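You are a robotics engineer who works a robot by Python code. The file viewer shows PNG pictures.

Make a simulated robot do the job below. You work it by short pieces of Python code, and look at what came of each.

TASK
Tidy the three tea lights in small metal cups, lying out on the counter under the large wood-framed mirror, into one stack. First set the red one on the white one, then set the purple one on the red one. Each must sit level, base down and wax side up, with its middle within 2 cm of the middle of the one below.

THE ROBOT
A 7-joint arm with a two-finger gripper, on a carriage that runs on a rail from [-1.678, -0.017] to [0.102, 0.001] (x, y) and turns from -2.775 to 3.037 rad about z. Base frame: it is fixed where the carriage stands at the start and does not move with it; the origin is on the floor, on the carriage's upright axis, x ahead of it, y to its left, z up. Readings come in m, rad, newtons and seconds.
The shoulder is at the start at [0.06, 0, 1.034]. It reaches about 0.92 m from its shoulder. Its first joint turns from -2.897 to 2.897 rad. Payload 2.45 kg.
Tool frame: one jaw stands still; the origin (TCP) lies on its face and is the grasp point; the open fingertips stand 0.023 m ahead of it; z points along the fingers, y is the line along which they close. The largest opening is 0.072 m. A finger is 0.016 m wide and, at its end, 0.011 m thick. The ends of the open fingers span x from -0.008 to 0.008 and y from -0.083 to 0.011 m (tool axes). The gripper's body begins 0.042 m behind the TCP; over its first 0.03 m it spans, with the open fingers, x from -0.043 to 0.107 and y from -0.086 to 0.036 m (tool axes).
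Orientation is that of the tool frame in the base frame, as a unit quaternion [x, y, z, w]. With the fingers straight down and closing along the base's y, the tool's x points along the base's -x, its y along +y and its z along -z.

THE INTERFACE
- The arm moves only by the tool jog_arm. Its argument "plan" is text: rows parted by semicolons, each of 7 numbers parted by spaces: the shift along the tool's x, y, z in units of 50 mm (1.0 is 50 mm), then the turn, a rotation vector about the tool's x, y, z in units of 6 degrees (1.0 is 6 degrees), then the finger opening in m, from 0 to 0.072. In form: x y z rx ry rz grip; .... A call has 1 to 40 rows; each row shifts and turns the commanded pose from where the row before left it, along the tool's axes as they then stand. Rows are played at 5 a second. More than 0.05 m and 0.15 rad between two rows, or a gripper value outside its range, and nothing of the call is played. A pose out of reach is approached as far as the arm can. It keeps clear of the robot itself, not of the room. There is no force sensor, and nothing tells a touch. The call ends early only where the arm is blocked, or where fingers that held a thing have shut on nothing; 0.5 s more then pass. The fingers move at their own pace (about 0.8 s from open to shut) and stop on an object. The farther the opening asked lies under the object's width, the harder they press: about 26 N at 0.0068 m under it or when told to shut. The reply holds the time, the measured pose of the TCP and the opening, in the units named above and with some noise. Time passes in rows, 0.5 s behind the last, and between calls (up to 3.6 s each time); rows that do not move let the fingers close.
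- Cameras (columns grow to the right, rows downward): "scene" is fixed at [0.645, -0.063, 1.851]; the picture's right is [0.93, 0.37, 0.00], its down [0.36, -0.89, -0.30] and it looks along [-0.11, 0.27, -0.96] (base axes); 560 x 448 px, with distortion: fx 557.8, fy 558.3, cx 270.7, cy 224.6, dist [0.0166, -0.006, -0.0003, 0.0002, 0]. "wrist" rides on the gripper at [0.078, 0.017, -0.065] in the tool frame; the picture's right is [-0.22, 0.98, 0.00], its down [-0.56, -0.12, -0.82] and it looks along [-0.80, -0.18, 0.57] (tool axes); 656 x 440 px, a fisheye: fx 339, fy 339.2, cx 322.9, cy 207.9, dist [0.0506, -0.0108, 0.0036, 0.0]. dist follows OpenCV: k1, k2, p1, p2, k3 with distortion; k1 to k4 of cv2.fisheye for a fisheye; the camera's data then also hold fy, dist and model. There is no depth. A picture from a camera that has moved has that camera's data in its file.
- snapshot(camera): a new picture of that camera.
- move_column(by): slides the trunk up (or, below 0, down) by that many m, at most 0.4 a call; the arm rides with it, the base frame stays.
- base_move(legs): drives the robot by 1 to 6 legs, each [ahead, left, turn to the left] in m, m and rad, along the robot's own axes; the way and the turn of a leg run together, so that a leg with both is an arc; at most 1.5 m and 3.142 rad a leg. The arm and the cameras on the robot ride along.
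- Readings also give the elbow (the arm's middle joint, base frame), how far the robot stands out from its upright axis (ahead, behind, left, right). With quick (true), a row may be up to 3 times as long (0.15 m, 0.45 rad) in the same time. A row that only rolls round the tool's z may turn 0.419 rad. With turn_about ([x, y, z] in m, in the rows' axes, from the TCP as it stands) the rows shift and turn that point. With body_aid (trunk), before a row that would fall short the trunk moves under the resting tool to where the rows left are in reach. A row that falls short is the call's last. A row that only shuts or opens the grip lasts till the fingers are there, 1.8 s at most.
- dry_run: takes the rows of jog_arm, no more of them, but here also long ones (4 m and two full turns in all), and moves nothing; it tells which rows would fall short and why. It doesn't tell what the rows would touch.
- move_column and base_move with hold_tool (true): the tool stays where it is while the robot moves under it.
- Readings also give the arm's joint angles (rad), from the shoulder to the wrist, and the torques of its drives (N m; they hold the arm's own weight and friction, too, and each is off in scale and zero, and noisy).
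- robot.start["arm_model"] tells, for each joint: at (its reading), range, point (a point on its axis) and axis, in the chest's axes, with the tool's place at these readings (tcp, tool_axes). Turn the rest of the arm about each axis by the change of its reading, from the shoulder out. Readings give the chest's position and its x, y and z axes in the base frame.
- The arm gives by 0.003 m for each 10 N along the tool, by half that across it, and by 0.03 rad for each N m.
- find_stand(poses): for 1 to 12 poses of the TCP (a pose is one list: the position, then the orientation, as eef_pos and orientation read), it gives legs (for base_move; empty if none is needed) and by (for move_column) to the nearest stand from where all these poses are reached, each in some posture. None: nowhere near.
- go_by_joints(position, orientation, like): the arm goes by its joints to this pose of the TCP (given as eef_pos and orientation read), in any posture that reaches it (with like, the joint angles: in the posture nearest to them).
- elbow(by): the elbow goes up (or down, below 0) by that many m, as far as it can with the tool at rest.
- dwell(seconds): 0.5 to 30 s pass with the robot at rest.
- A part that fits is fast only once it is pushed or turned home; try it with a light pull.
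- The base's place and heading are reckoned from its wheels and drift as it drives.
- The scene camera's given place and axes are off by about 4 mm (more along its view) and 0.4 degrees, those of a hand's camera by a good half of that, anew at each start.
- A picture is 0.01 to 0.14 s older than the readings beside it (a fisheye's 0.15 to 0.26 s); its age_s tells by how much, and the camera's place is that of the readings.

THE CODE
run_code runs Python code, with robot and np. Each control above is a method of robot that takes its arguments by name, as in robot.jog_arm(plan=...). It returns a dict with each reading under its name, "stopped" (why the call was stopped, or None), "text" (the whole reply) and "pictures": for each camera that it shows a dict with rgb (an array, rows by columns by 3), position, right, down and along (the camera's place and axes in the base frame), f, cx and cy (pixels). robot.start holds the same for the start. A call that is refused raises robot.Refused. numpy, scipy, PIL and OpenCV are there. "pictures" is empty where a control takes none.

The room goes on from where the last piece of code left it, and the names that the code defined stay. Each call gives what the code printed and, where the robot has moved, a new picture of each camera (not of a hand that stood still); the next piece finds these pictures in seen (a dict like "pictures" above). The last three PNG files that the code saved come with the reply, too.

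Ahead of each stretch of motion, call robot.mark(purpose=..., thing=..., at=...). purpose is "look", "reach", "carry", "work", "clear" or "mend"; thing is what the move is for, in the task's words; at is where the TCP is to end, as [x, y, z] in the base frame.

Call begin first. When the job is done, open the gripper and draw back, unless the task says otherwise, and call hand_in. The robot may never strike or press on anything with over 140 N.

Request:
begin()

```text
The code runs in /workdir/runs/start0.
time_s: 0.0
eef_pos: [0.4131, -0.2101, 1.1281]
orientation: [0.0, 1.0, 0.0, 0.0]
opening: 0.0721
joint angles: [0.714, 0.173, 0.204, 1.887, -0.394, 1.278, -0.848]
joint torques: [-0.42, -17.75, -0.81, -5.89, -0.02, 0.02, 0.06]
elbow: [0.144, -0.0634, 1.4278]
trunk travel left (down, up): [-0.517, 0.073]
robot x, y, heading: [-0.0025, 0.0023, -0.001]
stands out: [0.478, 1.889, 0.227, 0.295]
chest position: [0.0001, 0.0007, 1.0341]
chest axes: [[1.0, 0.0, 0.0], [0.0, 1.0, 0.0], [0.0, 0.0, 1.0]]
at 0 s; pictures: scene, wrist
```

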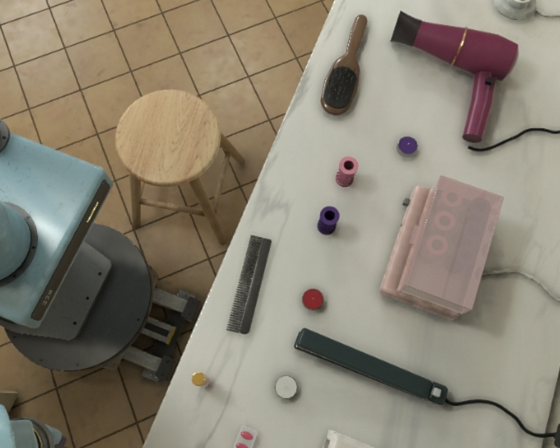

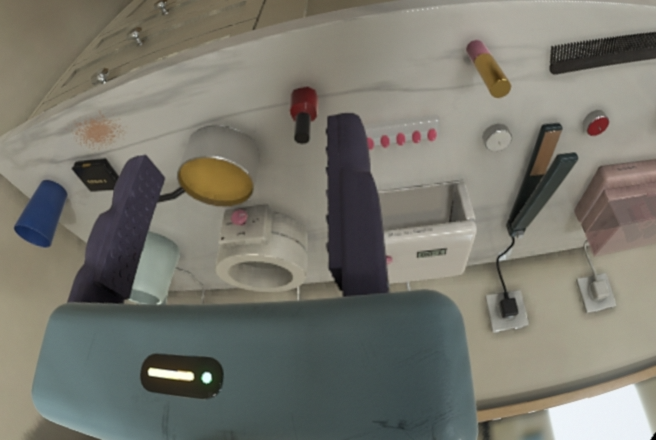

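```python
from PIL import Image
import cv2
S=robot.start
for k,v in S.items():
    if k!='pictures': print(k,v)
for c,p in S['pictures'].items():
    print(c,{k:v for k,v in p.items() if k!='rgb'})
    Image.fromarray(p['rgb']).resize((p['rgb'].shape[1]*2,p['rgb'].shape[0]*2),Image.LANCZOS).save(c+'0.png')
```

```text
stopped None
text time_s: 0.0
eef_pos: [0.4131, -0.2101, 1.1281]
orientation: [0.0, 1.0, 0.0, 0.0]
opening: 0.0721
joint angles: [0.714, 0.173, 0.204, 1.887, -0.394, 1.278, -0.848]
joint torques: [-0.42, -17.75, -0.81, -5.89, -0.02, 0.02, 0.06]
elbow: [0.144, -0.0634, 1.4278]
trunk travel left (down, up): [-0.517, 0.073]
robot x, y, heading: [-0.0025, 0.0023, -0.001]
stands out: [0.478, 1.889, 0.227, 0.295]
chest position: [0.0001, 0.0007, 1.0341]
chest axes: [[1.0, 0.0, 0.0], [0.0, 1.0, 0.0], [0.0, 0.0, 1.0]]
time_s 0.0
eef_pos [0.4131, -0.2101, 1.1281]
orientation [0.0, 1.0, 0.0, 0.0]
opening 0.0721
joint angles [0.714, 0.173, 0.204, 1.887, -0.394, 1.278, -0.848]
joint torques [-0.42, -17.75, -0.81, -5.89, -0.02, 0.02, 0.06]
elbow [0.144, -0.0634, 1.4278]
trunk travel left (down, up) [-0.517, 0.073]
robot x, y, heading [-0.0025, 0.0023, -0.001]
stands out [0.478, 1.889, 0.227, 0.295]
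chest position [0.0001, 0.0007, 1.0341]
chest axes [[1.0, 0.0, 0.0], [0.0, 1.0, 0.0], [0.0, 0.0, 1.0]]
arm_model {'at': [0.71332, 0.17331, 0.2049, 1.88722, -0.39532, 1.27741, -0.84858], 'range': [[-2.86234, 2.86234], [-1.46608, 2.05949], [-2.56563, 2.56563], [0.03491, 2.56563], [-2.86234, 2.86234], [-2.86234, 2.86234], [-3.00197, 3.00197]], 'point': [[0.06, 0.0, -0.1684], [0.06, 0.0, 0.0], [0.0759, -0.0137, 0.1199], [0.1459, -0.064, 0.3933], [0.2417, -0.1172, 0.3787], [0.4134, -0.2095, 0.2758], [0.4134, -0.2095, 0.2058]], 'axis': [[0.0, 0.0, -1.0], [0.6544, 0.7562, 0.0], [0.1304, -0.1128, 0.985], [0.4892, 0.8715, 0.0351], [0.779, -0.4185, -0.467], [0.6497, 0.5724, -0.5002], [0.0001, -0.0001, -1.0]], 'slides': [False, False, False, False, False, False, False], 'tcp': [0.4134, -0.2095, 0.0942], 'tool_axes': [[-1.0, 0.0, -0.0001], [0.0, 1.0, -0.0001], [0.0001, -0.0001, -1.0]]}
scene {'position': array([ 0.645, -0.063,  1.851]), 'right': array([0.9272, 0.3745, 0.    ]), 'down': array([ 0.3577, -0.8856, -0.2962]), 'along': array([-0.1109,  0.2747, -0.9551]), 'f': 557.8, 'cx': 270.7, 'cy': 224.6, 'fy': 558.3, 'dist': array([ 0.0166, -0.006 , -0.0003,  0.0002,  0.    ]), 'model': 'radial', 'age_s': 0.025}
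wrist {'position': array([ 0.3354, -0.1911,  1.1941]), 'right': array([2.174e-01, 9.760e-01, 1.000e-04]), 'down': array([ 0.5584, -0.1245,  0.8201]), 'along': array([ 0.8006, -0.1783, -0.5721]), 'f': 339.0, 'cx': 322.9, 'cy': 207.9, 'fy': 339.2, 'dist': array([ 0.0506, -0.0108,  0.0036,  0.    ]), 'model': 'fisheye', 'age_s': 0.209}
at 0 s; pictures: scene0.png, wrist0.png
```

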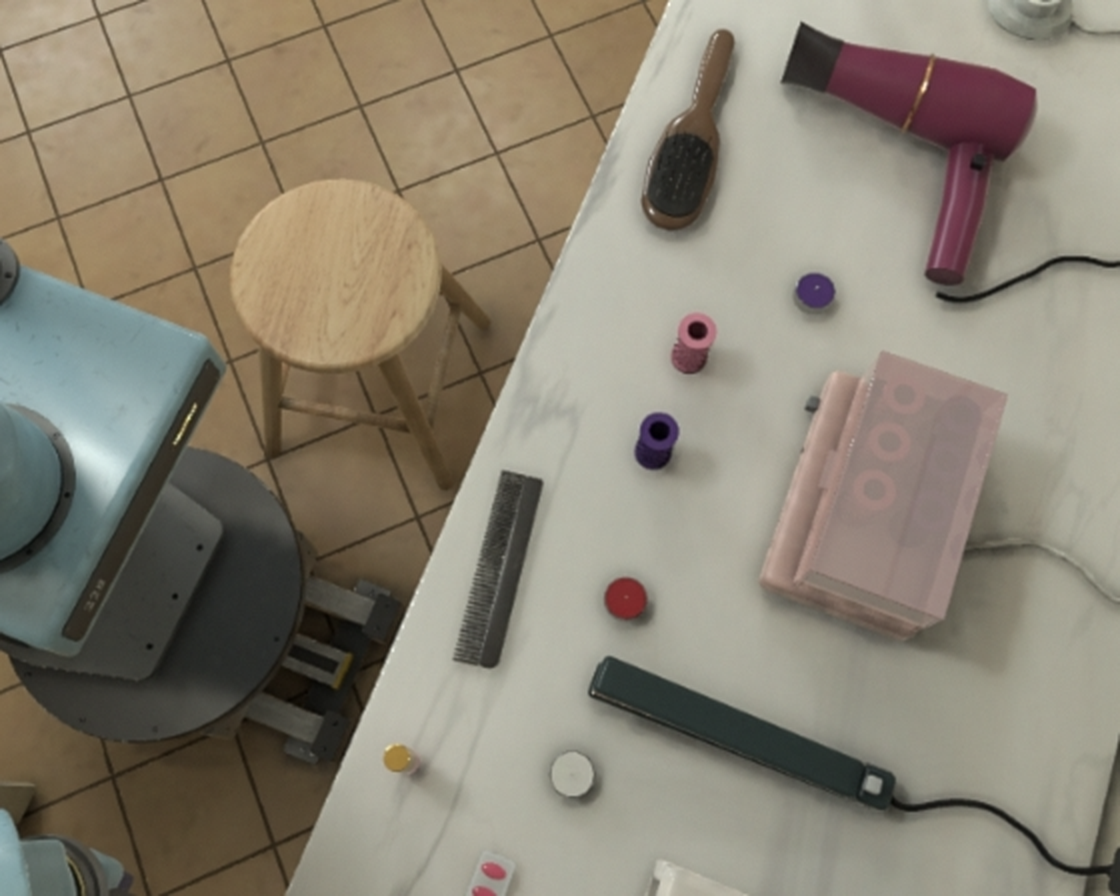

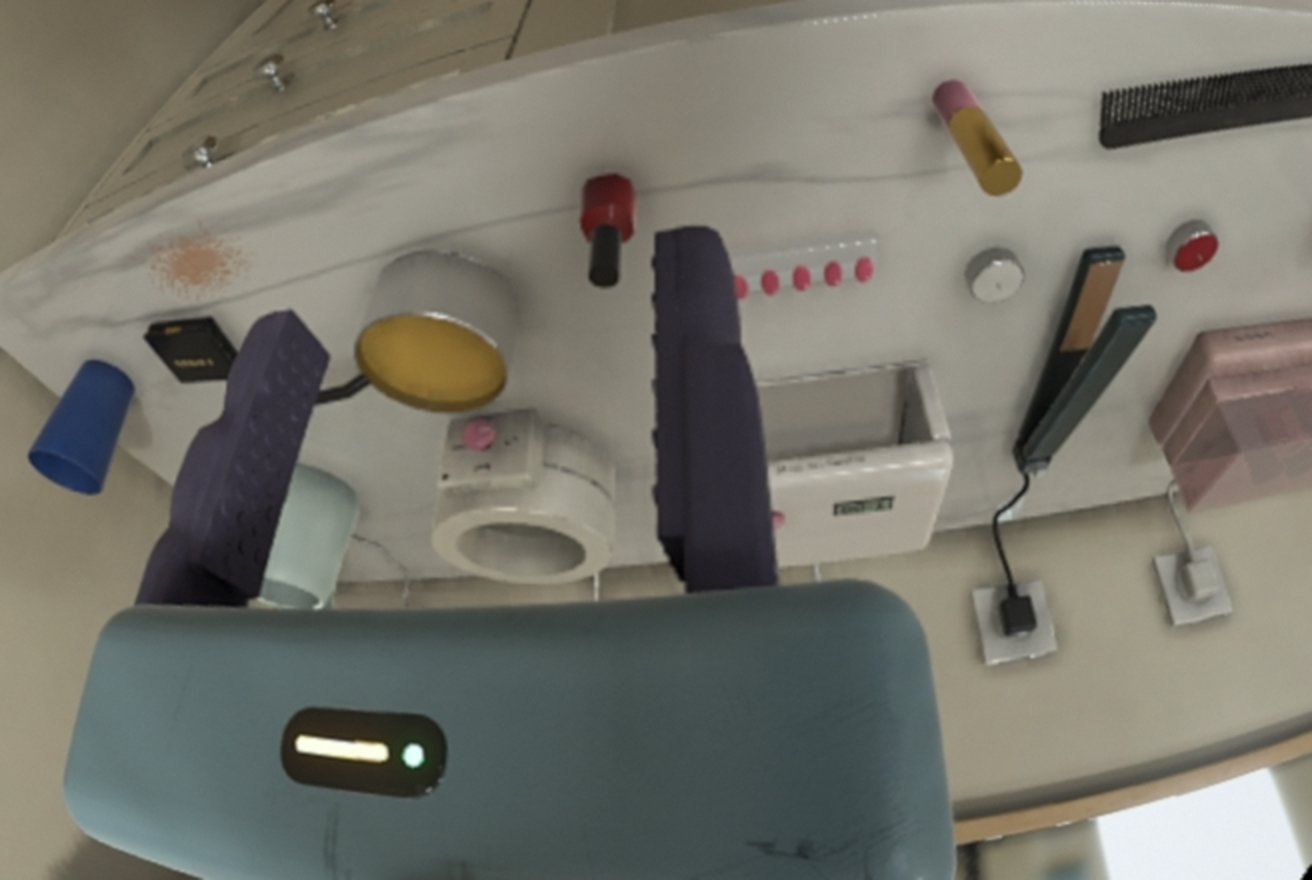

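```python
from scipy.spatial.transform import Rotation as Rot
from scipy.optimize import least_squares
def Kof(p): return np.array([[p['f'],0,p['cx']],[0,p.get('fy',p['f']),p['cy']],[0,0,1.]])
def Rof(p):
    M=np.array([p['right'],p['down'],p['along']]).T
    u,s,vt=np.linalg.svd(M); return u@vt
def ray(p,uv):
    uv=np.array(uv,float).reshape(-1,1,2)
    if p['model']=='fisheye': n=cv2.fisheye.undistortPoints(uv,Kof(p),np.array(p['dist'],float))
    else: n=cv2.undistortPoints(uv,Kof(p),np.array(p['dist'],float))
    n=n.reshape(-1,2); d=np.c_[n,np.ones(len(n))]@Rof(p).T
    d/=np.linalg.norm(d,axis=1)[:,None]
    return d if len(d)>1 else d[0]
def proj(p,X):
    X=np.array(X,float).reshape(-1,3); c=(X-np.array(p['position']))@Rof(p)
    if p['model']=='fisheye':
        r=np.hypot(c[:,0],c[:,1]); th=np.arctan2(r,c[:,2]); k=p['dist']
        td=th*(1+k[0]*th**2+k[1]*th**4+k[2]*th**6+k[3]*th**8)
        uv=np.c_[p['f']*td*c[:,0]/r+p['cx'],p['fy']*td*c[:,1]/r+p['cy']]
    else:
        uv=cv2.projectPoints(c.reshape(-1,1,3),np.zeros(3),np.zeros(3),Kof(p),np.array(p['dist'],float))[0].reshape(-1,2)
    return uv if len(uv)>1 else uv[0]
def onz(p,uv,z):
    d=ray(p,uv); o=np.array(p['position'])
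    if d.ndim==1: return o+d*(z-o[2])/d[2]
    return o+d*((z-o[2])/d[:,2])[:,None]
def tri(obs):
    A=np.zeros((3,3));b=np.zeros(3)
    for p,uv in obs:
        d=ray(p,uv);M=np.eye(3)-np.outer(d,d);A+=M;b+=M@np.array(p['position'])
    X=np.linalg.solve(A,b)
    return X.round(4),[(proj(p,X)-np.array(uv)).round(1) for p,uv in obs]
def avg(cam,n=6):
    ps=[robot.snapshot(camera=cam)['pictures'][cam] for _ in range(n)]
    q=dict(ps[-1]); q['rgb']=np.mean([p['rgb'].astype(float) for p in ps],0).round().astype(np.uint8)
    for k in ['position','right','down','along']: q[k]=np.mean([p[k] for p in ps],0)
    return q
def crop(p,c,h,s,pts=None):
    x0,y0=int(c[0]-h),int(c[1]-h)
    im=np.array(Image.fromarray(p['rgb']).crop((x0,y0,x0+2*h,y0+2*h)).resize((2*h*s,2*h*s),Image.BICUBIC))
    if pts is not None:
        for u in np.array(pts).reshape(-1,2):
            cv2.circle(im,(int(round((u[0]-x0+.5)*s-.5)),int(round((u[1]-y0+.5)*s-.5))),1,(0,255,0),-1)
    return im
sc0=avg('scene'); wr0=avg('wrist')
print(wr0['position'])
for n,a,b in [('white',(286,387),(498,140.5)),('red',(312.5,298.5),(597.5,126)),('lip top',(198.5,379),(500,88)),('comb corner',(227,329),(551,47)),('str top tip R',(304,329),(577,156)),('str top tip L',(296,346),(558,157)),('str hinge',(436,392),(517,233)),('nail',(246.5,435),(431.5,134.5))]:
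    print(n,tri([(sc0,a),(wr0,b)]))
Image.fromarray(np.hstack([crop(sc0,c,20,10) for c in [(286,387),(313,299),(408,146)]])).save('a.png')
Image.fromarray(np.hstack([crop(wr0,c,25,10) for c in [(498,138),(597,123)]])).save('b.png')
```

```text
[ 0.3354 -0.1911  1.1941]
white (array([ 0.66  , -0.0335,  0.892 ]), [array([-0.2, -2.9]), array([-3.1,  1.3])])
red (array([0.6479, 0.1189, 0.8946]), [array([-0.8, -2.5]), array([-2.7,  1.3])])
lip top (array([ 0.528 , -0.0746,  0.9514]), [array([-0.3, -3.3]), array([-4.8,  2.4])])
comb corner (array([0.5303, 0.0169, 0.8816]), [array([-0.7, -2.4]), array([-3.2,  1.9])])
str top tip R (array([0.652 , 0.06  , 0.9399]), [array([-0.8, -3.3]), array([-3.8,  1.7])])
str top tip L (array([0.6499, 0.0303, 0.9398]), [array([-0.7, -3.4]), array([-3.9,  1.7])])
str hinge (array([0.8872, 0.0476, 0.9115]), [array([-0.2, -1.5]), array([-1.2,  0.4])])
nail (array([ 0.6291, -0.1259,  0.8978]), [array([ 0.3, -2.7]), array([-3.1,  1.2])])
at 0 s; pictures: a.png, b.png
```

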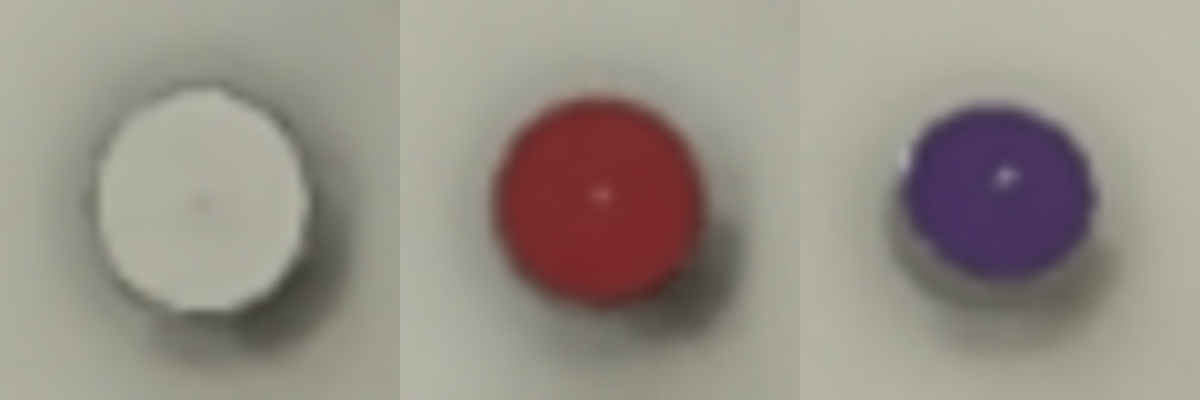

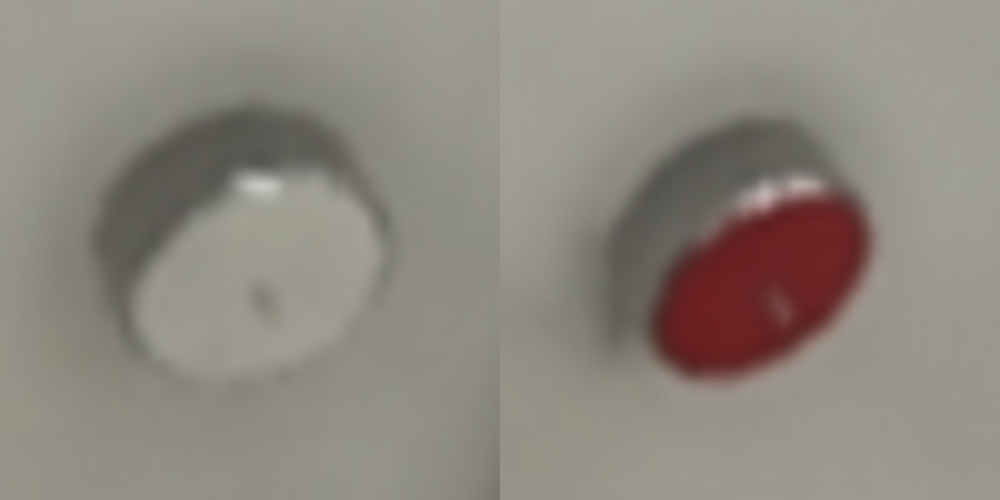

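```python
for n,uv,z in [('purple',(407.5,144.7),.894),('red',(312.5,298.7),.894),('white',(285.8,386.6),.894),('proller base',(326,227),.878),('proller top',(329,215),.94),('pinkroller base',(344.5,179),.878),('pinkroller top',(348,165),.94),
  ('box near R',(380,291),.90),('box near L',(417,186),.92),('box lid L',(441,176),.98),('box lid R',(405,284),.98),('switch',(406,202),.89),('dryer handle end',(472,137),.905),('cord',(469,147),.88),('brush',(334,113),.89),('white box',(329,430),.95)]:
    print(n,onz(sc0,uv,z).round(3))
print(tri([(sc0,(329,430)),(wr0,(463,180))]), tri([(sc0,(405,284)),(wr0,(605,189))]))
# hand outline in tool frame
R0=Rot.from_quat(S['orientation']).as_matrix()
wt=dict(wr0); wt['position']=R0.T@(wr0['position']-np.array(S['eef_pos']))
for k in ['right','down','along']: wt[k]=R0.T@wr0[k]
print({k:wt[k] for k in ['position','right','down','along']})
for uv in [(55,306),(200,304),(330,297),(430,290),(455,305)]:
    print(uv,onz(wt,uv,-0.042).round(4))
pts=[[x,y,z] for x in(-.008,.008) for y in (0,.011,-.072,-.083) for z in (.023,)]+[[0,0,0],[.008,0,0],[-.008,0,0],[.008,-.072,0],[-.008,-.072,0]]
uv=proj(wt,pts);print(np.c_[pts,uv].round(3))
Image.fromarray(np.hstack([crop(wr0,(130,210),80,4,uv),crop(wr0,(350,170),80,4,uv)])).save('a.png')
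```

```text
purple [0.713 0.454 0.894]
red [0.651 0.115 0.894]
white [ 0.661 -0.037  0.894]
proller base [0.627 0.25  0.878]
proller top [0.626 0.253 0.94 ]
pinkroller base [0.627 0.351 0.878]
pinkroller top [0.625 0.352 0.94 ]
box near R [0.754 0.17  0.9  ]
box near L [0.752 0.369 0.92 ]
box lid L [0.777 0.373 0.98 ]
box lid R [0.777 0.176 0.98 ]
switch [0.746 0.346 0.89 ]
dryer handle end [0.819 0.507 0.905]
cord [0.824 0.5   0.88 ]
brush [0.562 0.467 0.89 ]
white box [ 0.744 -0.073  0.95 ]
(array([ 0.7505, -0.0694,  0.8801]), [array([ 0. , -2.8]), array([-2.6,  1. ])]) (array([0.7878, 0.1973, 0.9066]), [array([-0.3, -0.9]), array([-0.8,  0.3])])
{'position': array([ 0.0777,  0.019 , -0.066 ]), 'right': array([-2.174e-01,  9.760e-01, -1.000e-04]), 'down': array([-0.5584, -0.1245, -0.8201]), 'along': array([-0.8006, -0.1783,  0.5721])}
(55, 306) [ 0.0082 -0.0869 -0.042 ]
(200, 304) [ 0.0123 -0.0248 -0.042 ]
(330, 297) [ 0.0127  0.006  -0.042 ]
(430, 290) [ 0.0109  0.0265 -0.042 ]
(455, 305) [-0.0019  0.0333 -0.042 ]
[[-8.00000e-03  0.00000e+00  2.30000e-02  3.23117e+02  1.45650e+02]
 [-8.00000e-03  1.10000e-02  2.30000e-02  3.52815e+02  1.41086e+02]
 [-8.00000e-03 -7.20000e-02  2.30000e-02  1.59735e+02  1.75778e+02]
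 [-8.00000e-03 -8.30000e-02  2.30000e-02  1.40682e+02  1.79871e+02]
 [ 8.00000e-03  0.00000e+00  2.30000e-02  3.12672e+02  1.12440e+02]
 [ 8.00000e-03  1.10000e-02  2.30000e-02  3.45292e+02  1.06895e+02]
 [ 8.00000e-03 -7.20000e-02  2.30000e-02  1.38742e+02  1.51012e+02]
 [ 8.00000e-03 -8.30000e-02  2.30000e-02  1.19331e+02  1.56318e+02]
 [ 0.00000e+00  0.00000e+00  0.00000e+00  3.17474e+02  1.80457e+02]
 [ 8.00000e-03  0.00000e+00  0.00000e+00  3.11084e+02  1.63194e+02]
 [-8.00000e-03  0.00000e+00  0.00000e+00  3.23153e+02  1.95819e+02]
 [ 8.00000e-03 -7.20000e-02  0.00000e+00  1.19276e+02  1.97164e+02]
 [-8.00000e-03 -7.20000e-02  0.00000e+00  1.44395e+02  2.20756e+02]]
at 0 s; pictures: a.png
```

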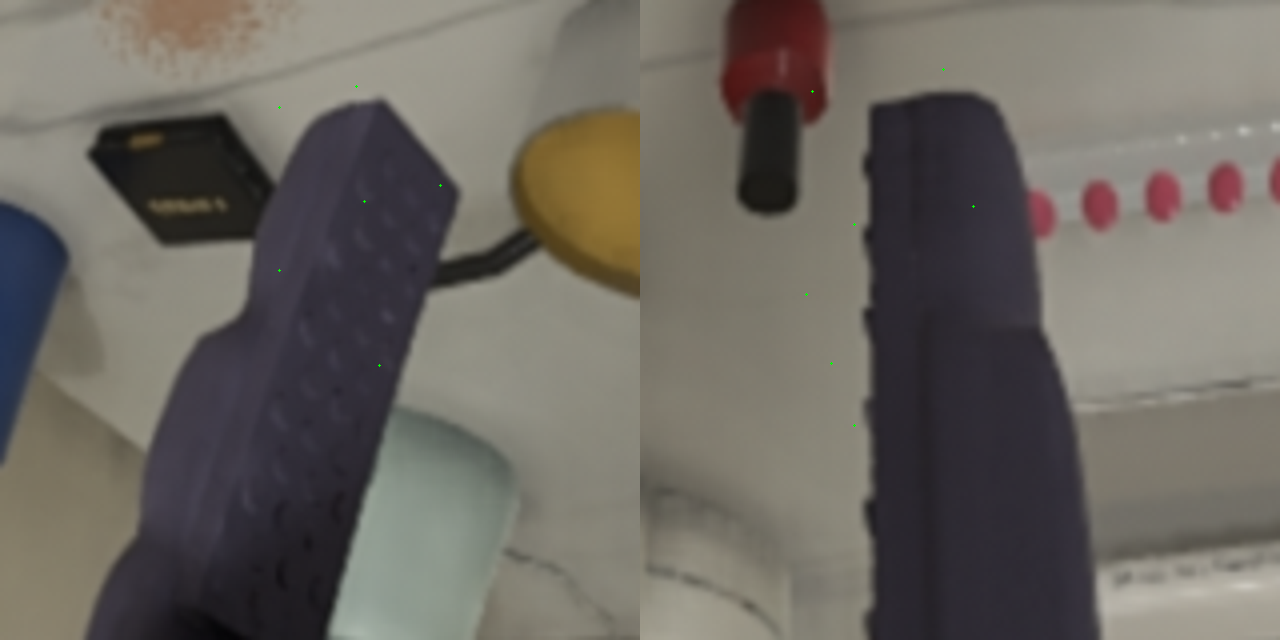

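```python
Rdown=Rot.from_quat([0,1,0,0])
def Ryaw(d): return Rot.from_euler('z',d,degrees=True)*Rdown
def tcp_for(c,yaw,z,off=0.022):
    y=Ryaw(yaw).as_matrix()[:,1]; return np.array([c[0]+off*y[0],c[1]+off*y[1],z])
def pose(c,yaw,z): return [float(v) for v in list(tcp_for(c,yaw,z))+list(Ryaw(yaw).as_quat())]
red=np.array([.650,.116]);white=np.array([.660,-.036]);pur=np.array([.713,.455])
for yp in [-30,0,30,60,90]:
    r=robot.find_stand(poses=[pose(red,-40,.903),pose(white,0,.92),pose(pur,yp,.903),pose(pur,yp,1.0)])
    print(yp,r['text'] if isinstance(r,dict) else r)
for i in range(4):
    r=robot.snapshot(camera='wrist'); print({k:v for k,v in r.items() if k not in('pictures',)} if i==0 else r.get('eef_pos'), r['pictures']['wrist']['position'])
for z in (.45,.6,.7): print('stool',z,onz(sc0,(168,137),z).round(3),onz(sc0,(150,183),z).round(3))
for z in (.75,.8,.85): print('trunk',z,onz(sc0,(108,175),z).round(3),onz(sc0,(35,325),z).round(3))
print('stool feet',onz(sc0,(136,227),0).round(3),onz(sc0,(224,243),0).round(3),onz(sc0,(242,164),0).round(3))
print('edge',onz(sc0,(143,447),.878).round(3),onz(sc0,(335,0),.878).round(3))
```

```text
-30 legs: None
by: None
0 legs: None
by: None
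30 legs: None
by: None
60 legs: None
by: None
90 legs: None
by: None
{'stopped': None, 'text': 'taken', 'taken': ''} [ 0.3354 -0.1911  1.1941]
None [ 0.3354 -0.1911  1.1941]
None [ 0.3354 -0.1911  1.1941]
None [ 0.3354 -0.1911  1.1941]
stool 0.45 [0.125 0.468 0.45 ] [0.137 0.327 0.45 ]
stool 0.6 [0.18  0.411 0.6  ] [0.192 0.285 0.6  ]
stool 0.7 [0.217 0.373 0.7  ] [0.228 0.257 0.7  ]
trunk 0.75 [0.156 0.226 0.75 ] [ 0.167 -0.109  0.75 ]
trunk 0.8 [0.178 0.213 0.8  ] [ 0.189 -0.107  0.8  ]
trunk 0.85 [0.2  0.2  0.85] [ 0.211 -0.105  0.85 ]
stool feet [0.    0.286 0.   ] [0.306 0.348 0.   ] [0.249 0.642 0.   ]
edge [ 0.481 -0.211  0.878] [0.473 0.72  0.878]
at 0 s; pictures: scene, wrist
```

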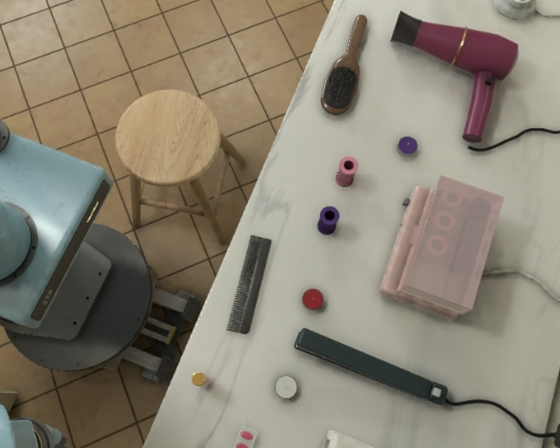

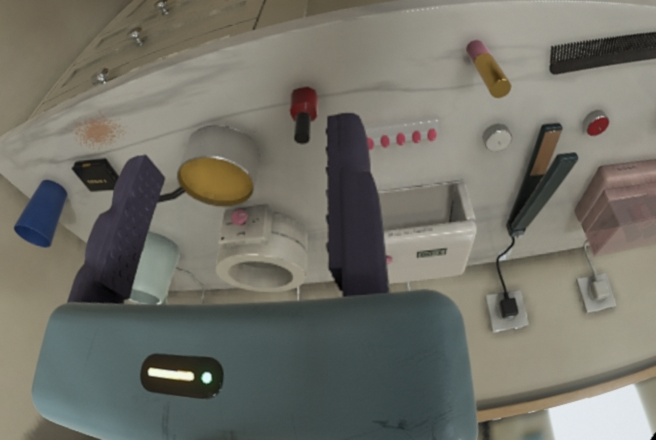

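```python
AM=S['arm_model']
def fk(q,full=False):
    T=np.eye(4);pts=[]
    for i in range(7):
        a=np.array(AM['axis'][i]);a/=np.linalg.norm(a);p=np.array(AM['point'][i])
        pts.append(T[:3,:3]@p+T[:3,3])
        R=Rot.from_rotvec(a*(q[i]-AM['at'][i])).as_matrix();M=np.eye(4);M[:3,:3]=R;M[:3,3]=p-R@p;T=T@M
    P=T[:3,:3]@np.array(AM['tcp'])+T[:3,3];R=T[:3,:3]@np.array(AM['tool_axes']).T
    return (P,R,np.array(pts)) if full else (P,R)
lo,hi=np.array(AM['range']).T
def ik(P,R,q0,base=(0,0,0),zc=1.0341,w=0.003):
    B=Rot.from_euler('z',base[2]).as_matrix();Pc=B.T@(np.array(P)-[base[0],base[1],zc]);Rc=B.T@R.as_matrix()
    def f(q):
        p,r=fk(q);return np.r_[p-Pc,0.3*Rot.from_matrix(r@Rc.T).as_rotvec(),w*(q-q0)]
    s=least_squares(f,np.clip(q0,lo+1e-3,hi-1e-3),bounds=(lo,hi));return s.x.round(2),np.linalg.norm(s.fun[:3]).round(4),(np.linalg.norm(s.fun[3:6])/.3).round(3)
for e in np.arange(0.05,1.0,0.15):
    q=np.array(AM['at']);q[3]=e;P,R,pts=fk(q,True);print(round(e,2),np.linalg.norm(pts[5]-pts[1]).round(4))
print(fk(np.zeros(7),True))
print('red/white',robot.find_stand(poses=[pose(red,-40,.903),pose(white,0,.92)])['text'])
for yp in [-30,0,30,60,90,125]:
    print(yp,robot.find_stand(poses=[pose(pur,yp,.903)])['text'].replace('\n',' '))
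```

```text
0.05 0.7317
0.2 0.734
0.35 0.7323
0.5 0.7265
0.65 0.7167
0.8 0.7029
0.95 0.6852
(array([ 5.99121615e-02, -3.12729798e-05,  9.11566955e-01]), array([[ 9.99999997e-01,  1.01362147e-04, -7.56878878e-05],
       [-1.01350450e-04,  1.00000000e+00,  2.24197412e-05],
       [ 7.56901593e-05, -2.24120692e-05,  1.00000001e+00]]), array([[ 6.00000000e-02,  0.00000000e+00, -1.68400000e-01],
       [ 6.00000000e-02,  0.00000000e+00,  0.00000000e+00],
       [ 5.99976313e-02,  4.50183322e-05,  1.21723079e-01],
       [ 9.82088019e-02,  3.81274991e-05,  4.05831432e-01],
       [ 5.99226753e-02,  2.80945856e-05,  5.09538772e-01],
       [ 5.99048656e-02, -4.58772199e-05,  7.29966956e-01],
       [ 5.99094471e-02, -4.49338916e-05,  7.99966956e-01]]))
red/white legs: [[0.0654, 0.0006, 0.0]]
by: 0.0
-30 legs: None by: None
0 legs: None by: None
30 legs: None by: None
60 legs: None by: None
90 legs: [[0.0993, 0.001, 0.0], [0.0, 0.0, 0.262]] by: 0.0
125 legs: [[0.0993, 0.001, 0.0]] by: 0.0
at 0 s; pictures: scene, wrist
```

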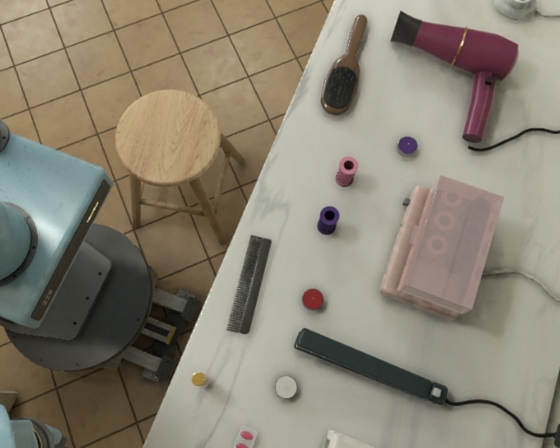

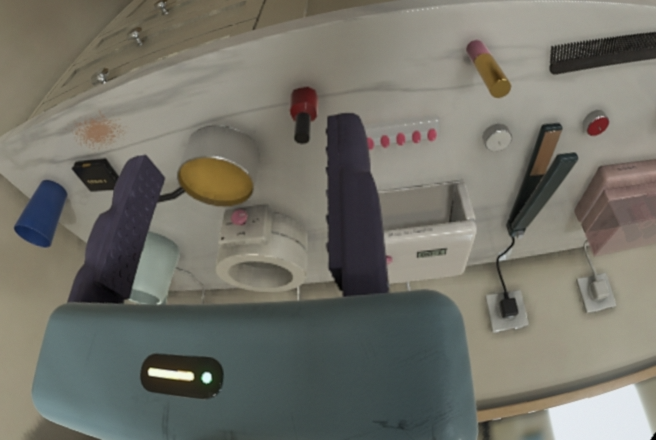

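```python
from scipy.interpolate import PchipInterpolator
def rows_from(P0,R0,seq):
    out=[];P=np.array(P0);R=R0
    for p,r,g in seq:
        d=R.inv().apply(np.array(p)-P)/0.05; w=np.degrees((R.inv()*r).as_rotvec())/6
        out.append(' '.join(f'{v:.4f}' for v in list(d)+list(w))+f' {g:.4f}');P=np.array(p);R=r
    return '; '.join(out)
def path(wps,step=0.025,yawstep=7.0,nmin=3):
    # wps: rows of x y z yaw grip; smooth curve through them, eased at both ends
    W=np.array(wps,float);d=np.maximum(np.linalg.norm(np.diff(W[:,:3],axis=0),axis=1)/step,np.abs(np.diff(W[:,3]))/yawstep)
    s=np.r_[0,np.cumsum(np.maximum(d,1e-3))];f=PchipInterpolator(s,W)
    n=max(nmin,int(np.ceil(s[-1]))+2);v=np.ones(n);v[0]=v[-1]=.35
    if n>4: v[1]=v[-2]=.7
    t=np.cumsum(v)/v.sum()*s[-1]
    return [(w[:3],Ryaw(w[3]),float(np.clip(w[4],0,.072))) for w in f(t)]
sh=np.array([.1,.001,0])
seq=[(tcp_for(c,y,z)-sh,Ryaw(y),.055) for c,y,z in [(red,60,.98),(red,60,.903),(red,60,1.0),(white,60,1.0),(white,60,.919),(white,60,1.01),(pur,90,1.01),(pur,90,.903),(pur,90,1.01),(white,60,1.01),(white,60,.935)]]
print(robot.dry_run(plan=rows_from(S['eef_pos'],Rdown,seq))['text'])
q=np.array(AM['at'])
for p,r,g in seq:
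    q,e1,e2=ik(p,r,q);print((p+sh).round(3),q,e1,e2)
```

```text
every row is in reach
[0.631 0.127 0.98 ] [ 0.07  0.56  0.45  1.85 -0.57  0.94 -0.74] 0.0 0.0
[0.631 0.127 0.903] [ 0.01  0.68  0.38  1.9  -0.6   0.73 -0.61] 0.0 0.0
[0.631 0.127 1.   ] [ 0.07  0.53  0.45  1.83 -0.56  0.99 -0.78] 0.0 0.0
[ 0.641 -0.025  1.   ] [ 0.37  0.51  0.43  1.85 -0.54  0.98 -1.11] 0.0 0.0
[ 0.641 -0.025  0.919] [ 0.32  0.64  0.37  1.92 -0.56  0.75 -0.97] 0.0 0.0
[ 0.641 -0.025  1.01 ] [ 0.37  0.49  0.43  1.84 -0.53  1.01 -1.13] 0.0 0.0
[0.691 0.455 1.01 ] [-0.61  1.07  0.33  0.66 -0.82  1.73 -1.29] 0.0003 0.001
[0.691 0.455 0.903] [-0.58  1.16  0.36  0.82 -0.76  1.43 -1.12] 0.0 0.0
[0.691 0.455 1.01 ] [-0.61  1.07  0.33  0.66 -0.82  1.73 -1.29] 0.0001 0.0
[ 0.641 -0.025  1.01 ] [ 0.14  0.47  0.12  1.84 -0.33  0.98 -1.3 ] 0.0001 0.0
[ 0.641 -0.025  0.935] [ 0.13  0.59  0.1   1.91 -0.29  0.76 -1.21] 0.0 0.0
at 0 s; pictures: scene, wrist
```

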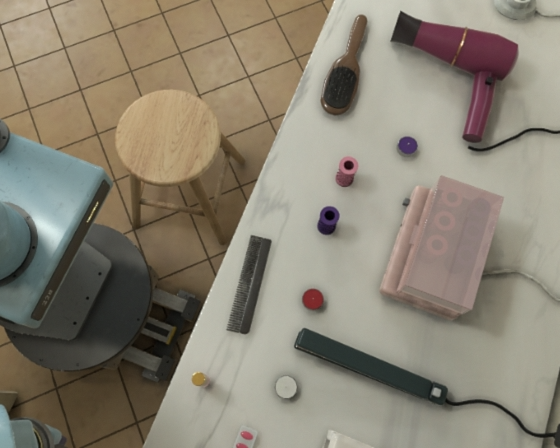

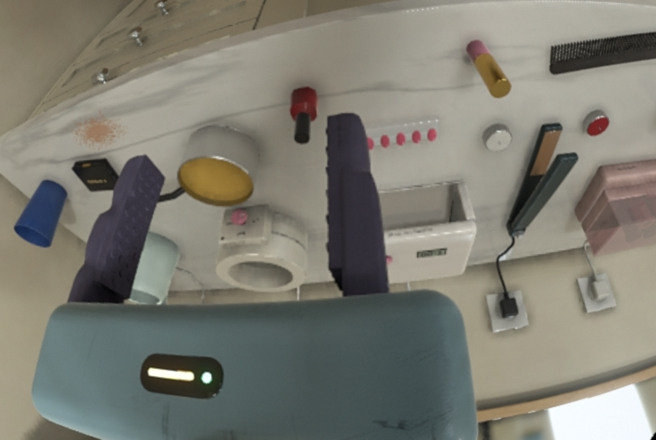

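```python
robot.mark(purpose='reach',thing='red tea light',at=[float(v) for v in tcp_for(red,60,.904)])
r=robot.base_move(legs=[[0.0993,0.001,0.0]]);print(r['text']);last=r
wr1=avg('wrist');sc1=avg('scene');print({k:wr1[k] for k in ['position','right','down','along']},sc1['position'])
```

```text
time_s: 1.3
eef_pos: [0.5137, -0.2069, 1.1281]
orientation: [-0.002, 1.0, 0.001, -0.001]
opening: 0.0721
joint angles: [0.714, 0.173, 0.204, 1.887, -0.396, 1.278, -0.848]
joint torques: [-0.23, -17.87, -0.98, -5.75, -0.02, -0.08, 0.09]
elbow: [0.2445, -0.0626, 1.4259]
trunk travel left (down, up): [-0.517, 0.073]
robot x, y, heading: [0.1008, -0.0013, 0.003]
stands out: [0.478, 1.988, 0.227, 0.295]
chest position: [0.0983, 0.001, 1.0354]
chest axes: [[1.0, 0.0034, -0.0002], [-0.0034, 1.0, -0.0001], [0.0002, 0.0001, 1.0]]
{'position': array([ 0.4359, -0.1897,  1.1933]), 'right': array([ 0.2141,  0.9768, -0.0011]), 'down': array([ 0.5601, -0.1219,  0.8194]), 'along': array([ 0.8003, -0.176 , -0.5731])} [ 0.645 -0.063  1.851]
at 1 s; pictures: scene, wrist
```

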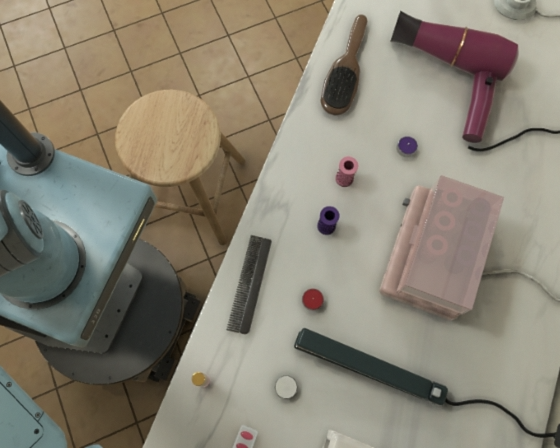

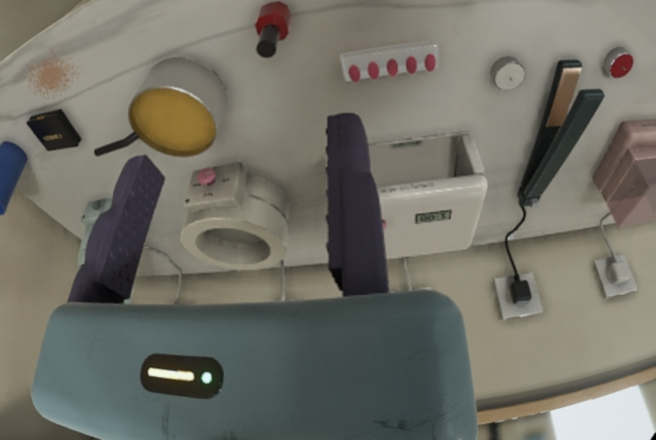

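```python
def cur(r): return np.array(r['eef_pos']),Rot.from_quat(r['orientation'])
P,R=cur(last)
T=tcp_for(red,60,.96,off=.023)
seq=path([[*P,0.2,.072],[.607,.075,1.035,52,.06],[*T,60,.054]],step=.035,yawstep=6)
robot.mark(purpose='reach',thing='red tea light',at=[float(v) for v in tcp_for(red,60,.904)])
last=robot.jog_arm(plan=rows_from(P,R,seq));print(len(seq),last['text'])
cmd=[seq[-1][0],seq[-1][1],60,.054]
wr2=avg('wrist');sc2=avg('scene');print({k:wr2[k] for k in ['position','right','down','along']})
Image.fromarray(wr2['rgb']).resize((1312,880),Image.LANCZOS).save('a.png')
```

```text
14 time_s: 4.6
eef_pos: [0.63, 0.1259, 0.9586]
orientation: [-0.499, 0.866, -0.002, 0.002]
opening: 0.0535
joint angles: [0.091, 0.597, 0.48, 1.876, -0.625, 0.887, -0.667]
joint torques: [-0.52, -26.22, 0.73, -4.58, 0.06, -0.07, 0.08]
elbow: [0.4163, -0.0045, 1.3512]
joints allow a turn about the tool's z of: [6.109, -2.618]
trunk travel left (down, up): [-0.517, 0.073]
robot x, y, heading: [0.1011, -0.0013, 0.003]
stands out: [0.609, 1.988, 0.227, 0.218]
chest position: [0.0996, 0.0003, 1.0336]
chest axes: [[1.0, 0.0034, 0.0002], [-0.0034, 1.0, 0.0], [-0.0002, 0.0, 1.0]]
{'position': array([0.5757, 0.0678, 1.0242]), 'right': array([-0.7353,  0.6778, -0.0033]), 'down': array([0.3865, 0.4232, 0.8195]), 'along': array([ 0.5568,  0.6013, -0.5731])}
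at 5 s; pictures: scene, wrist, a.png
```

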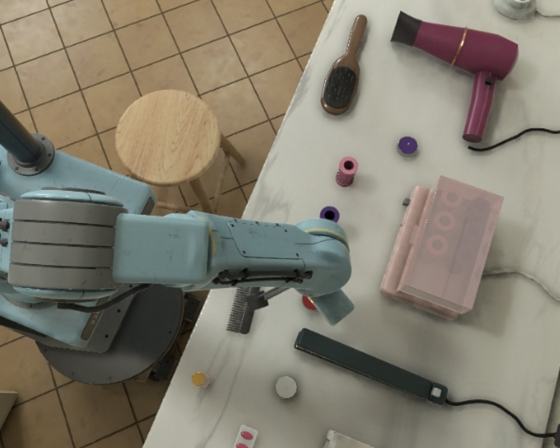

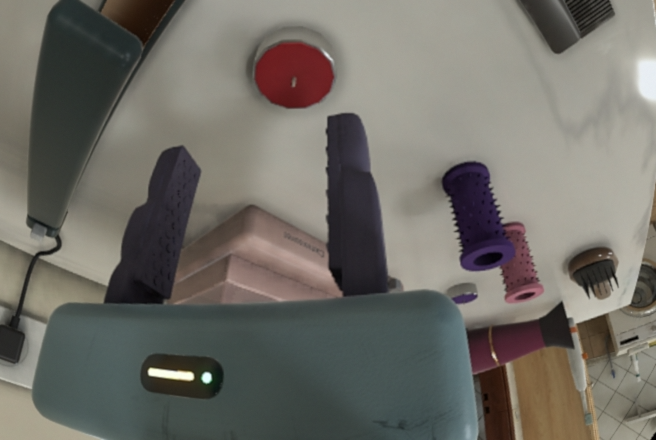

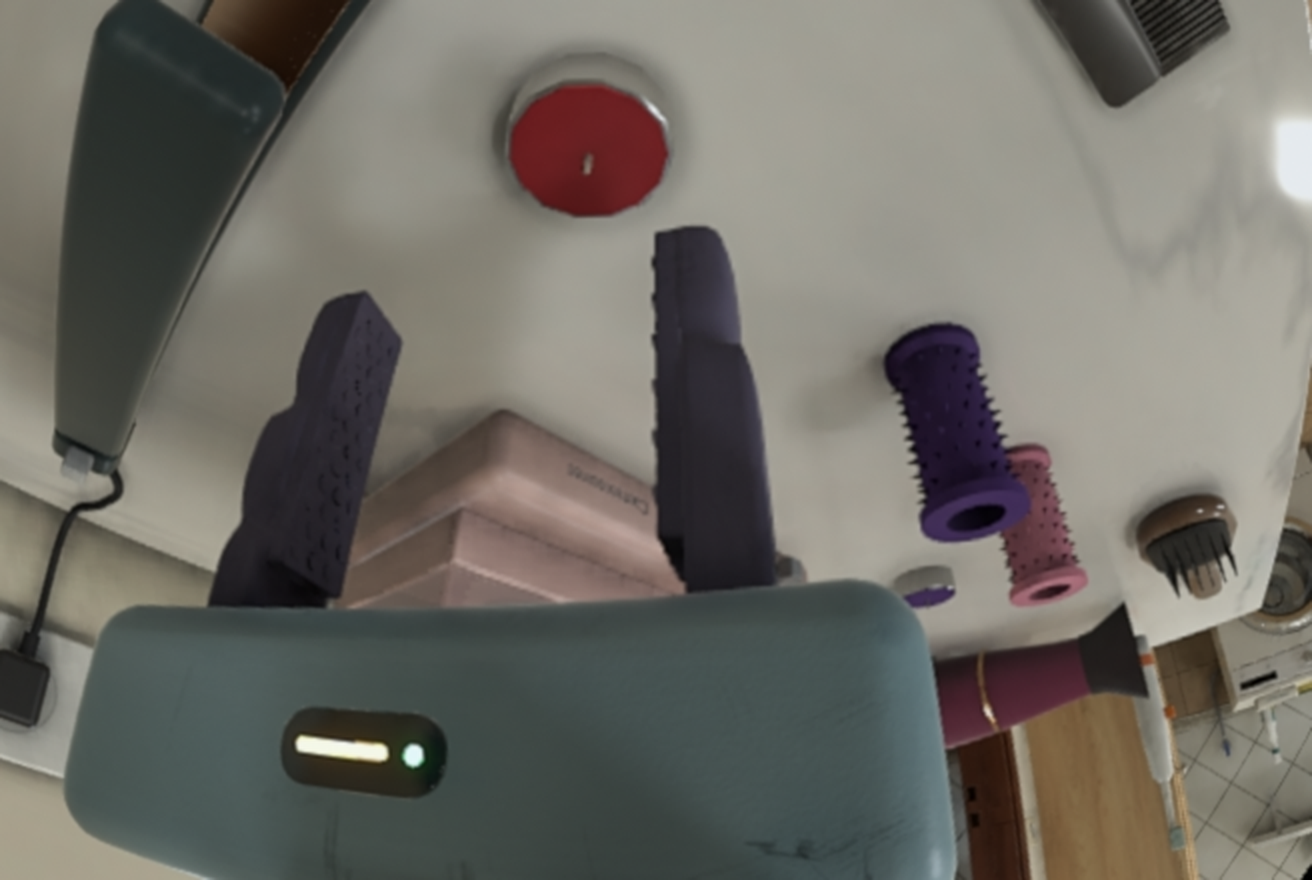

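```python
def cropg(p,c,h,s,pts=None,g=10,gam=1.0):
    q=dict(p)
    if gam!=1: q['rgb']=(255*(p['rgb']/255.)**gam).astype(np.uint8)
    im=crop(q,c,h,s,pts);x0,y0=int(c[0]-h),int(c[1]-h)
    for x in range(x0,x0+2*h):
        if x%g==0:
            X=int((x-x0+.5)*s);cv2.line(im,(X,0),(X,8),(255,255,0),1);cv2.putText(im,str(x),(X-12,20),0,.38,(255,255,0),1)
    for y in range(y0,y0+2*h):
        if y%g==0:
            Y=int((y-y0+.5)*s);cv2.line(im,(0,Y),(8,Y),(255,255,0),1);cv2.putText(im,str(y),(10,Y+4),0,.38,(255,255,0),1)
    return im
Image.fromarray(cropg(wr2,(295,70),55,8)).save('a.png')
Image.fromarray(np.hstack([cropg(wr1,(150,170),25,8,gam=.6),cropg(wr2,(185,160),25,8,gam=.6),cropg(wr2,(345,130),25,8,gam=.6)])).save('b.png')
Image.fromarray(np.vstack([np.hstack([cropg(wr1,(508,73),25,8),cropg(wr1,(618,63),25,8),cropg(wr2,(463,293),25,8)]),np.hstack([cropg(wr2,(490,255),25,8),cropg(wr2,(523,290),25,8),cropg(sc0,(338,190),40,5)])])).save('c.png')
```

```text
at 5 s; pictures: a.png, b.png, c.png
```

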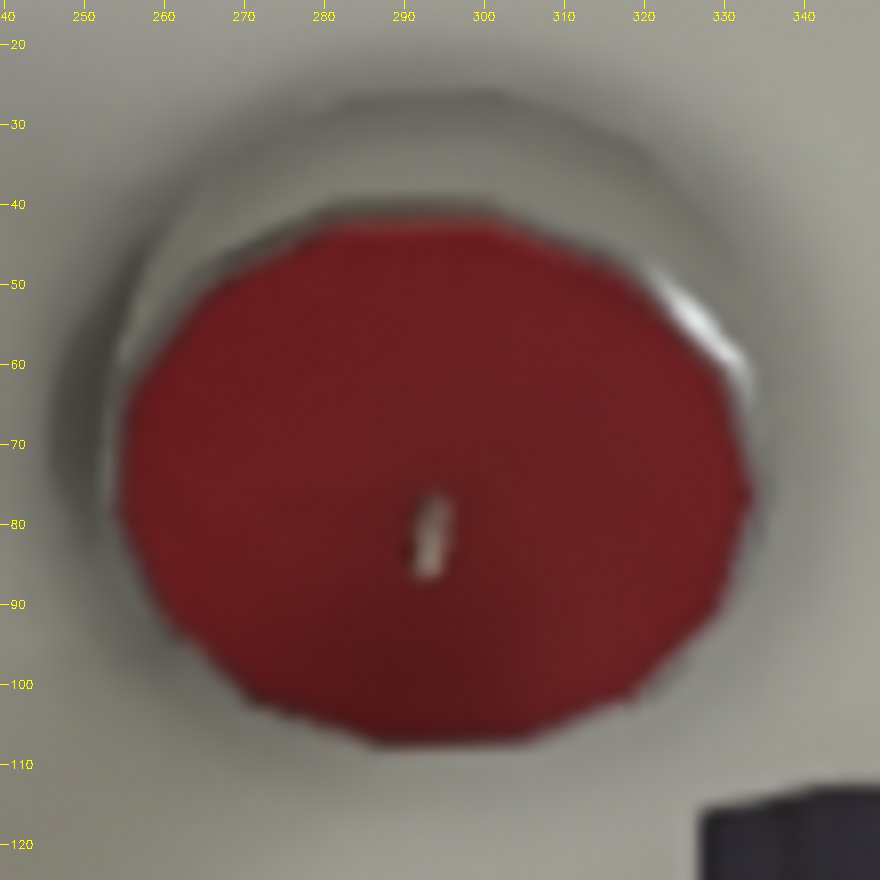

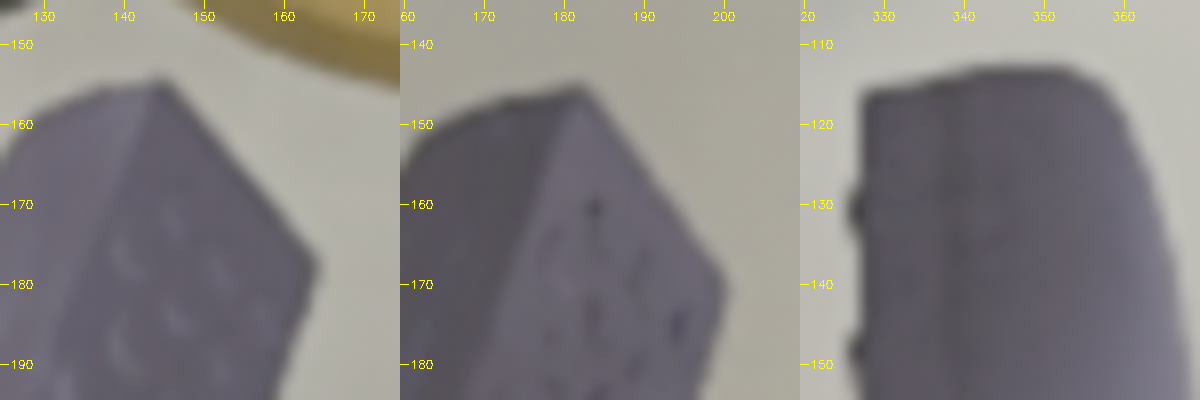

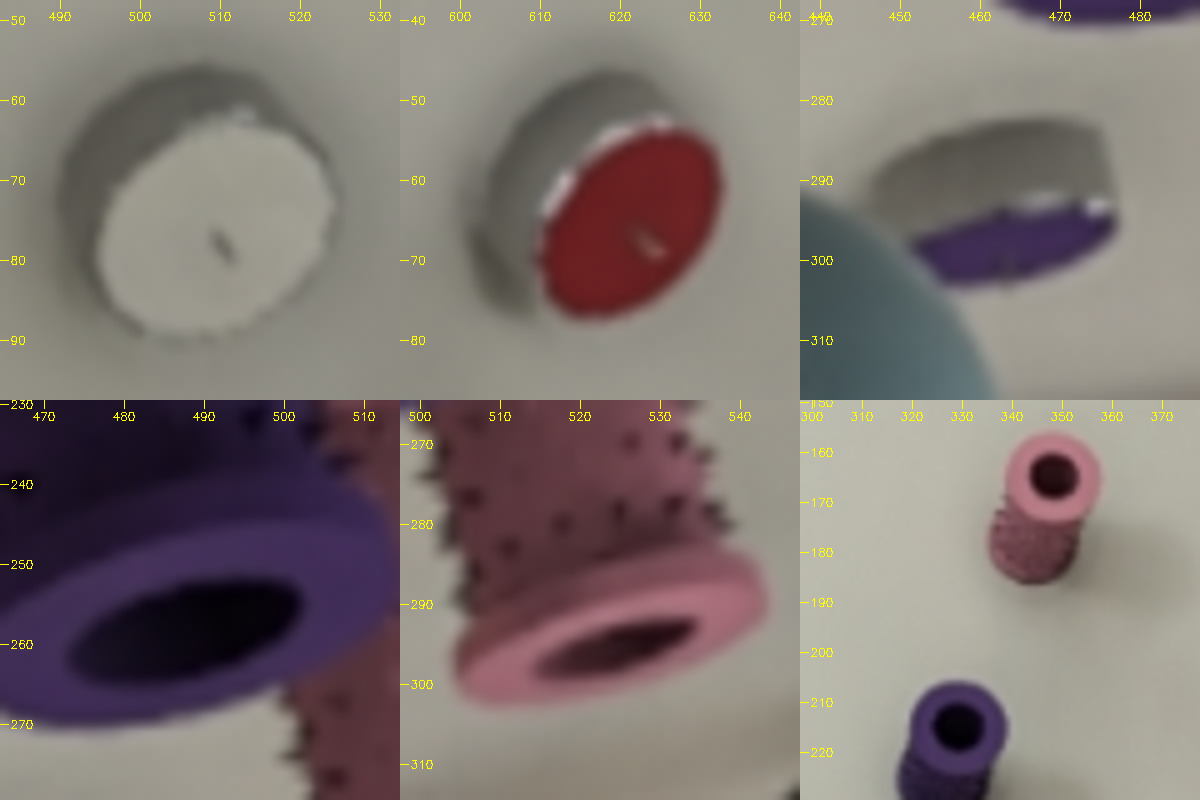

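```python
from scipy.ndimage import map_coordinates
def contour(p,c,kind,rmax,n=36,skip=None):
    im=p['rgb'].astype(float)
    f=(im[...,0]-im[...,1]) if kind=='red' else (im[...,2]-im[...,1])
    out=[]
    for a in np.linspace(0,2*np.pi,n,endpoint=False):
        rr=np.arange(0,rmax,.1);u=c[0]+rr*np.cos(a);v=c[1]+rr*np.sin(a);val=map_coordinates(f,[v,u],order=1)
        top=np.percentile(val,90);bot=np.median(val[-20:]);th=(top+bot)/2
        i=np.where(val>th)[0][-1];pt=(u[i],v[i])
        if skip is None or not skip(pt): out.append(pt)
    return np.array(out)
def adj(p,d,extra=None):
    q=dict(p);R=Rof(p);pos=np.array(p['position'])+R@d[:3];R=R@Rot.from_rotvec(d[3:]).as_matrix()
    if extra is not None: pos=pos+extra[:3];R=Rot.from_rotvec(extra[3:]).as_matrix()@R
    q['position']=pos;q['right'],q['down'],q['along']=R.T;return q
wt['position']=np.array([.0781,.0174,-.065])
def tool_of(p):
    R=Rof(p)@Rof(wt).T;return p['position']-R@wt['position'],Rot.from_matrix(R)
for w_ in (wr0,wr1,wr2): print(tool_of(w_)[0].round(4),tool_of(w_)[1].as_quat().round(4))
print(cmd[0])
views={'s':sc0,'w0':wr0,'w1':wr1,'w2':wr2}
circ=[('red','s',contour(sc0,(312.5,298.7),'red',16)),('red','w0',contour(wr0,(597.5,126),'red',18)),('red','w1',contour(wr1,(621,65.5),'red',19)),('red','w2',contour(wr2,(294,75),'red',50)),('pur','s',contour(sc0,(407.5,144.7),'pur',15))]
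pobs=[('white','s',(285.8,386.6),.5),('white','w0',(498.3,140.2),.6),('white','w1',(509.4,76.4),.6),('pur','w2',(463.7,298.5),.8),
 ('r1','s',(329.1,214.8),.4),('r1','w2',(487.7,258.7),.7),('r2','s',(348.2,164.8),.4),('r2','w2',(524.4,295.8),.7),
 ('lip','s',(198.5,379),.8),('lip','w0',(500,88),1.2),('nail','s',(246.3,434.7),1),('nail','w0',(431.5,134.5),1.2),('nail','w1',(430.5,62),1.2)]
fing=[(1,.0721,(144.8,153.5)),(-1,.0721,(164.9,177.4)),(1,.0535,(182.2,144.4)),(-1,.0535,(201.2,170)),(1,None,(327.1,115.6))]
def bundle(show=True):
    vn=list(views);pn=sorted({o[0] for o in circ}|{o[0] for o in pobs})
    init={}
    for n in pn:
        ob=[(views[v],c.mean(0)) for m,v,c in circ if m==n]+[(views[v],uv) for m,v,uv,s in pobs if m==n]
        init[n]=tri(ob)[0] if len(ob)>1 else onz(*ob[0],.9)
    x0=np.r_[np.zeros(6),np.zeros(6*len(vn)),np.concatenate([init[n] for n in pn]),.018,.0005,.008,.023]
    def unpack(x):
        m=x[:6];E={v:x[6+6*i:12+6*i] for i,v in enumerate(vn)};k=6+6*len(vn);X={n:x[k+3*i:k+3*i+3] for i,n in enumerate(pn)}
        C={v:(adj(views[v],E[v]) if v=='s' else adj(views[v],m,E[v])) for v in vn}
        return m,E,X,C,x[-4:]
    def f(x):
        m,E,X,C,(rw,b,hw,zt)=unpack(x);r=[m[:3]/.0025,m[3:]/.0044,[(b-.0004)/.0004,(hw-.008)/.0003,(zt-.023)/.0004]]
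        for v in vn:
            r.append(E[v]/(np.array([.004,.004,.007,.007,.007,.007]) if v=='s' else np.array([.002,.002,.0007,.002,.002,.004]) if v=='w0' else np.array([.0007]*3+[.002]*3)))
        for n,v,c in circ:
            Q=onz(C[v],c,X[n][2]);dist=np.linalg.norm(X[n]-C[v]['position'])
            r.append((np.linalg.norm(Q-X[n],axis=1)-rw)/dist*C[v]['f']/1.5)
        for n,v,uv,s in pobs: r.append((proj(C[v],X[n])-uv)/s)
        W=adj(wt,m)
        for sx,o,uv in fing: r.append((proj(W,[sx*hw,b if o is None else -o-b,zt])-uv)/.7)
        return np.concatenate(r)
    s=least_squares(f,x0,x_scale=1e-3);m,E,X,C,e=unpack(s.x);sd=np.sqrt(np.diag(np.linalg.inv(s.jac.T@s.jac)))
    if show:
        print('chi2',2*s.cost,'mount',m.round(4),'extra',e.round(4),sd[-4:].round(4));k=6+6*len(vn)
        for v in vn: print(v,E[v].round(4))
        for i,n in enumerate(pn): print(n,X[n].round(4),sd[k+3*i:k+3*i+3].round(4))
        print('finger res',s.fun[-2*len(fing):].round(1))
    return m,X,C,e
m,X,C,e=bundle()
def ring(c,r,z,n=60): a=np.linspace(0,2*np.pi,n,endpoint=False);return np.c_[c[0]+r*np.cos(a),c[1]+r*np.sin(a),np.full(n,z)]
def model(cam,c,h=.015,r=.019): return np.vstack([proj(cam,ring(c,r,c[2])),proj(cam,ring(c,r,c[2]-h))])
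Image.fromarray(np.hstack([cropg(wr2,(295,70),50,5,model(C['w2'],X['red'])),cropg(wr2,(463,293),25,10,model(C['w2'],X['pur'])),cropg(wr0,(498,138),25,10,model(C['w0'],X['white']))])).save('a.png')
```

```text
[ 0.4135 -0.2085  1.1291] [0. 1. 0. 0.]
[ 0.514  -0.2069  1.1282] [-1.7e-03  1.0e+00 -4.0e-04 -8.0e-04]
[0.63   0.1264 0.9591] [-4.992e-01  8.665e-01 -1.800e-03 -1.000e-04]
[0.63008142 0.1275     0.96      ]
chi2 12.747736703866412 mount [-0.0022 -0.0004  0.0003 -0.0014 -0.0001 -0.0013] extra [0.0171 0.0008 0.0077 0.023 ] [0.0002 0.0003 0.0002 0.0004]
s [-0.0008 -0.0013  0.0026  0.0044 -0.0038  0.0035]
w0 [-0.0001 -0.0006 -0.0001 -0.0005  0.0004  0.0001]
w1 [ 0.0001  0.      0.0002  0.0008 -0.0008 -0.0004]
w2 [-0.0001  0.     -0.0001 -0.0001  0.0001  0.0002]
lip [ 0.5238 -0.0746  0.9527] [0.0018 0.0013 0.0029]
nail [ 0.6226 -0.1255  0.9016] [0.0023 0.0012 0.0035]
pur [0.7066 0.4562 0.8949] [0.0021 0.0035 0.0028]
r1 [0.62   0.2553 0.9423] [0.0013 0.0021 0.0017]
r2 [0.6191 0.3549 0.9426] [0.0015 0.0027 0.002 ]
red [0.6436 0.1187 0.8957] [0.0015 0.0012 0.0022]
white [ 0.6543 -0.0335  0.894 ] [0.0019 0.0011 0.0026]
finger res [-0.3  0.2 -0.2  0.2  0.6 -0.2  0.3  0.4 -0.4 -0.6]
at 5 s; pictures: a.png
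```

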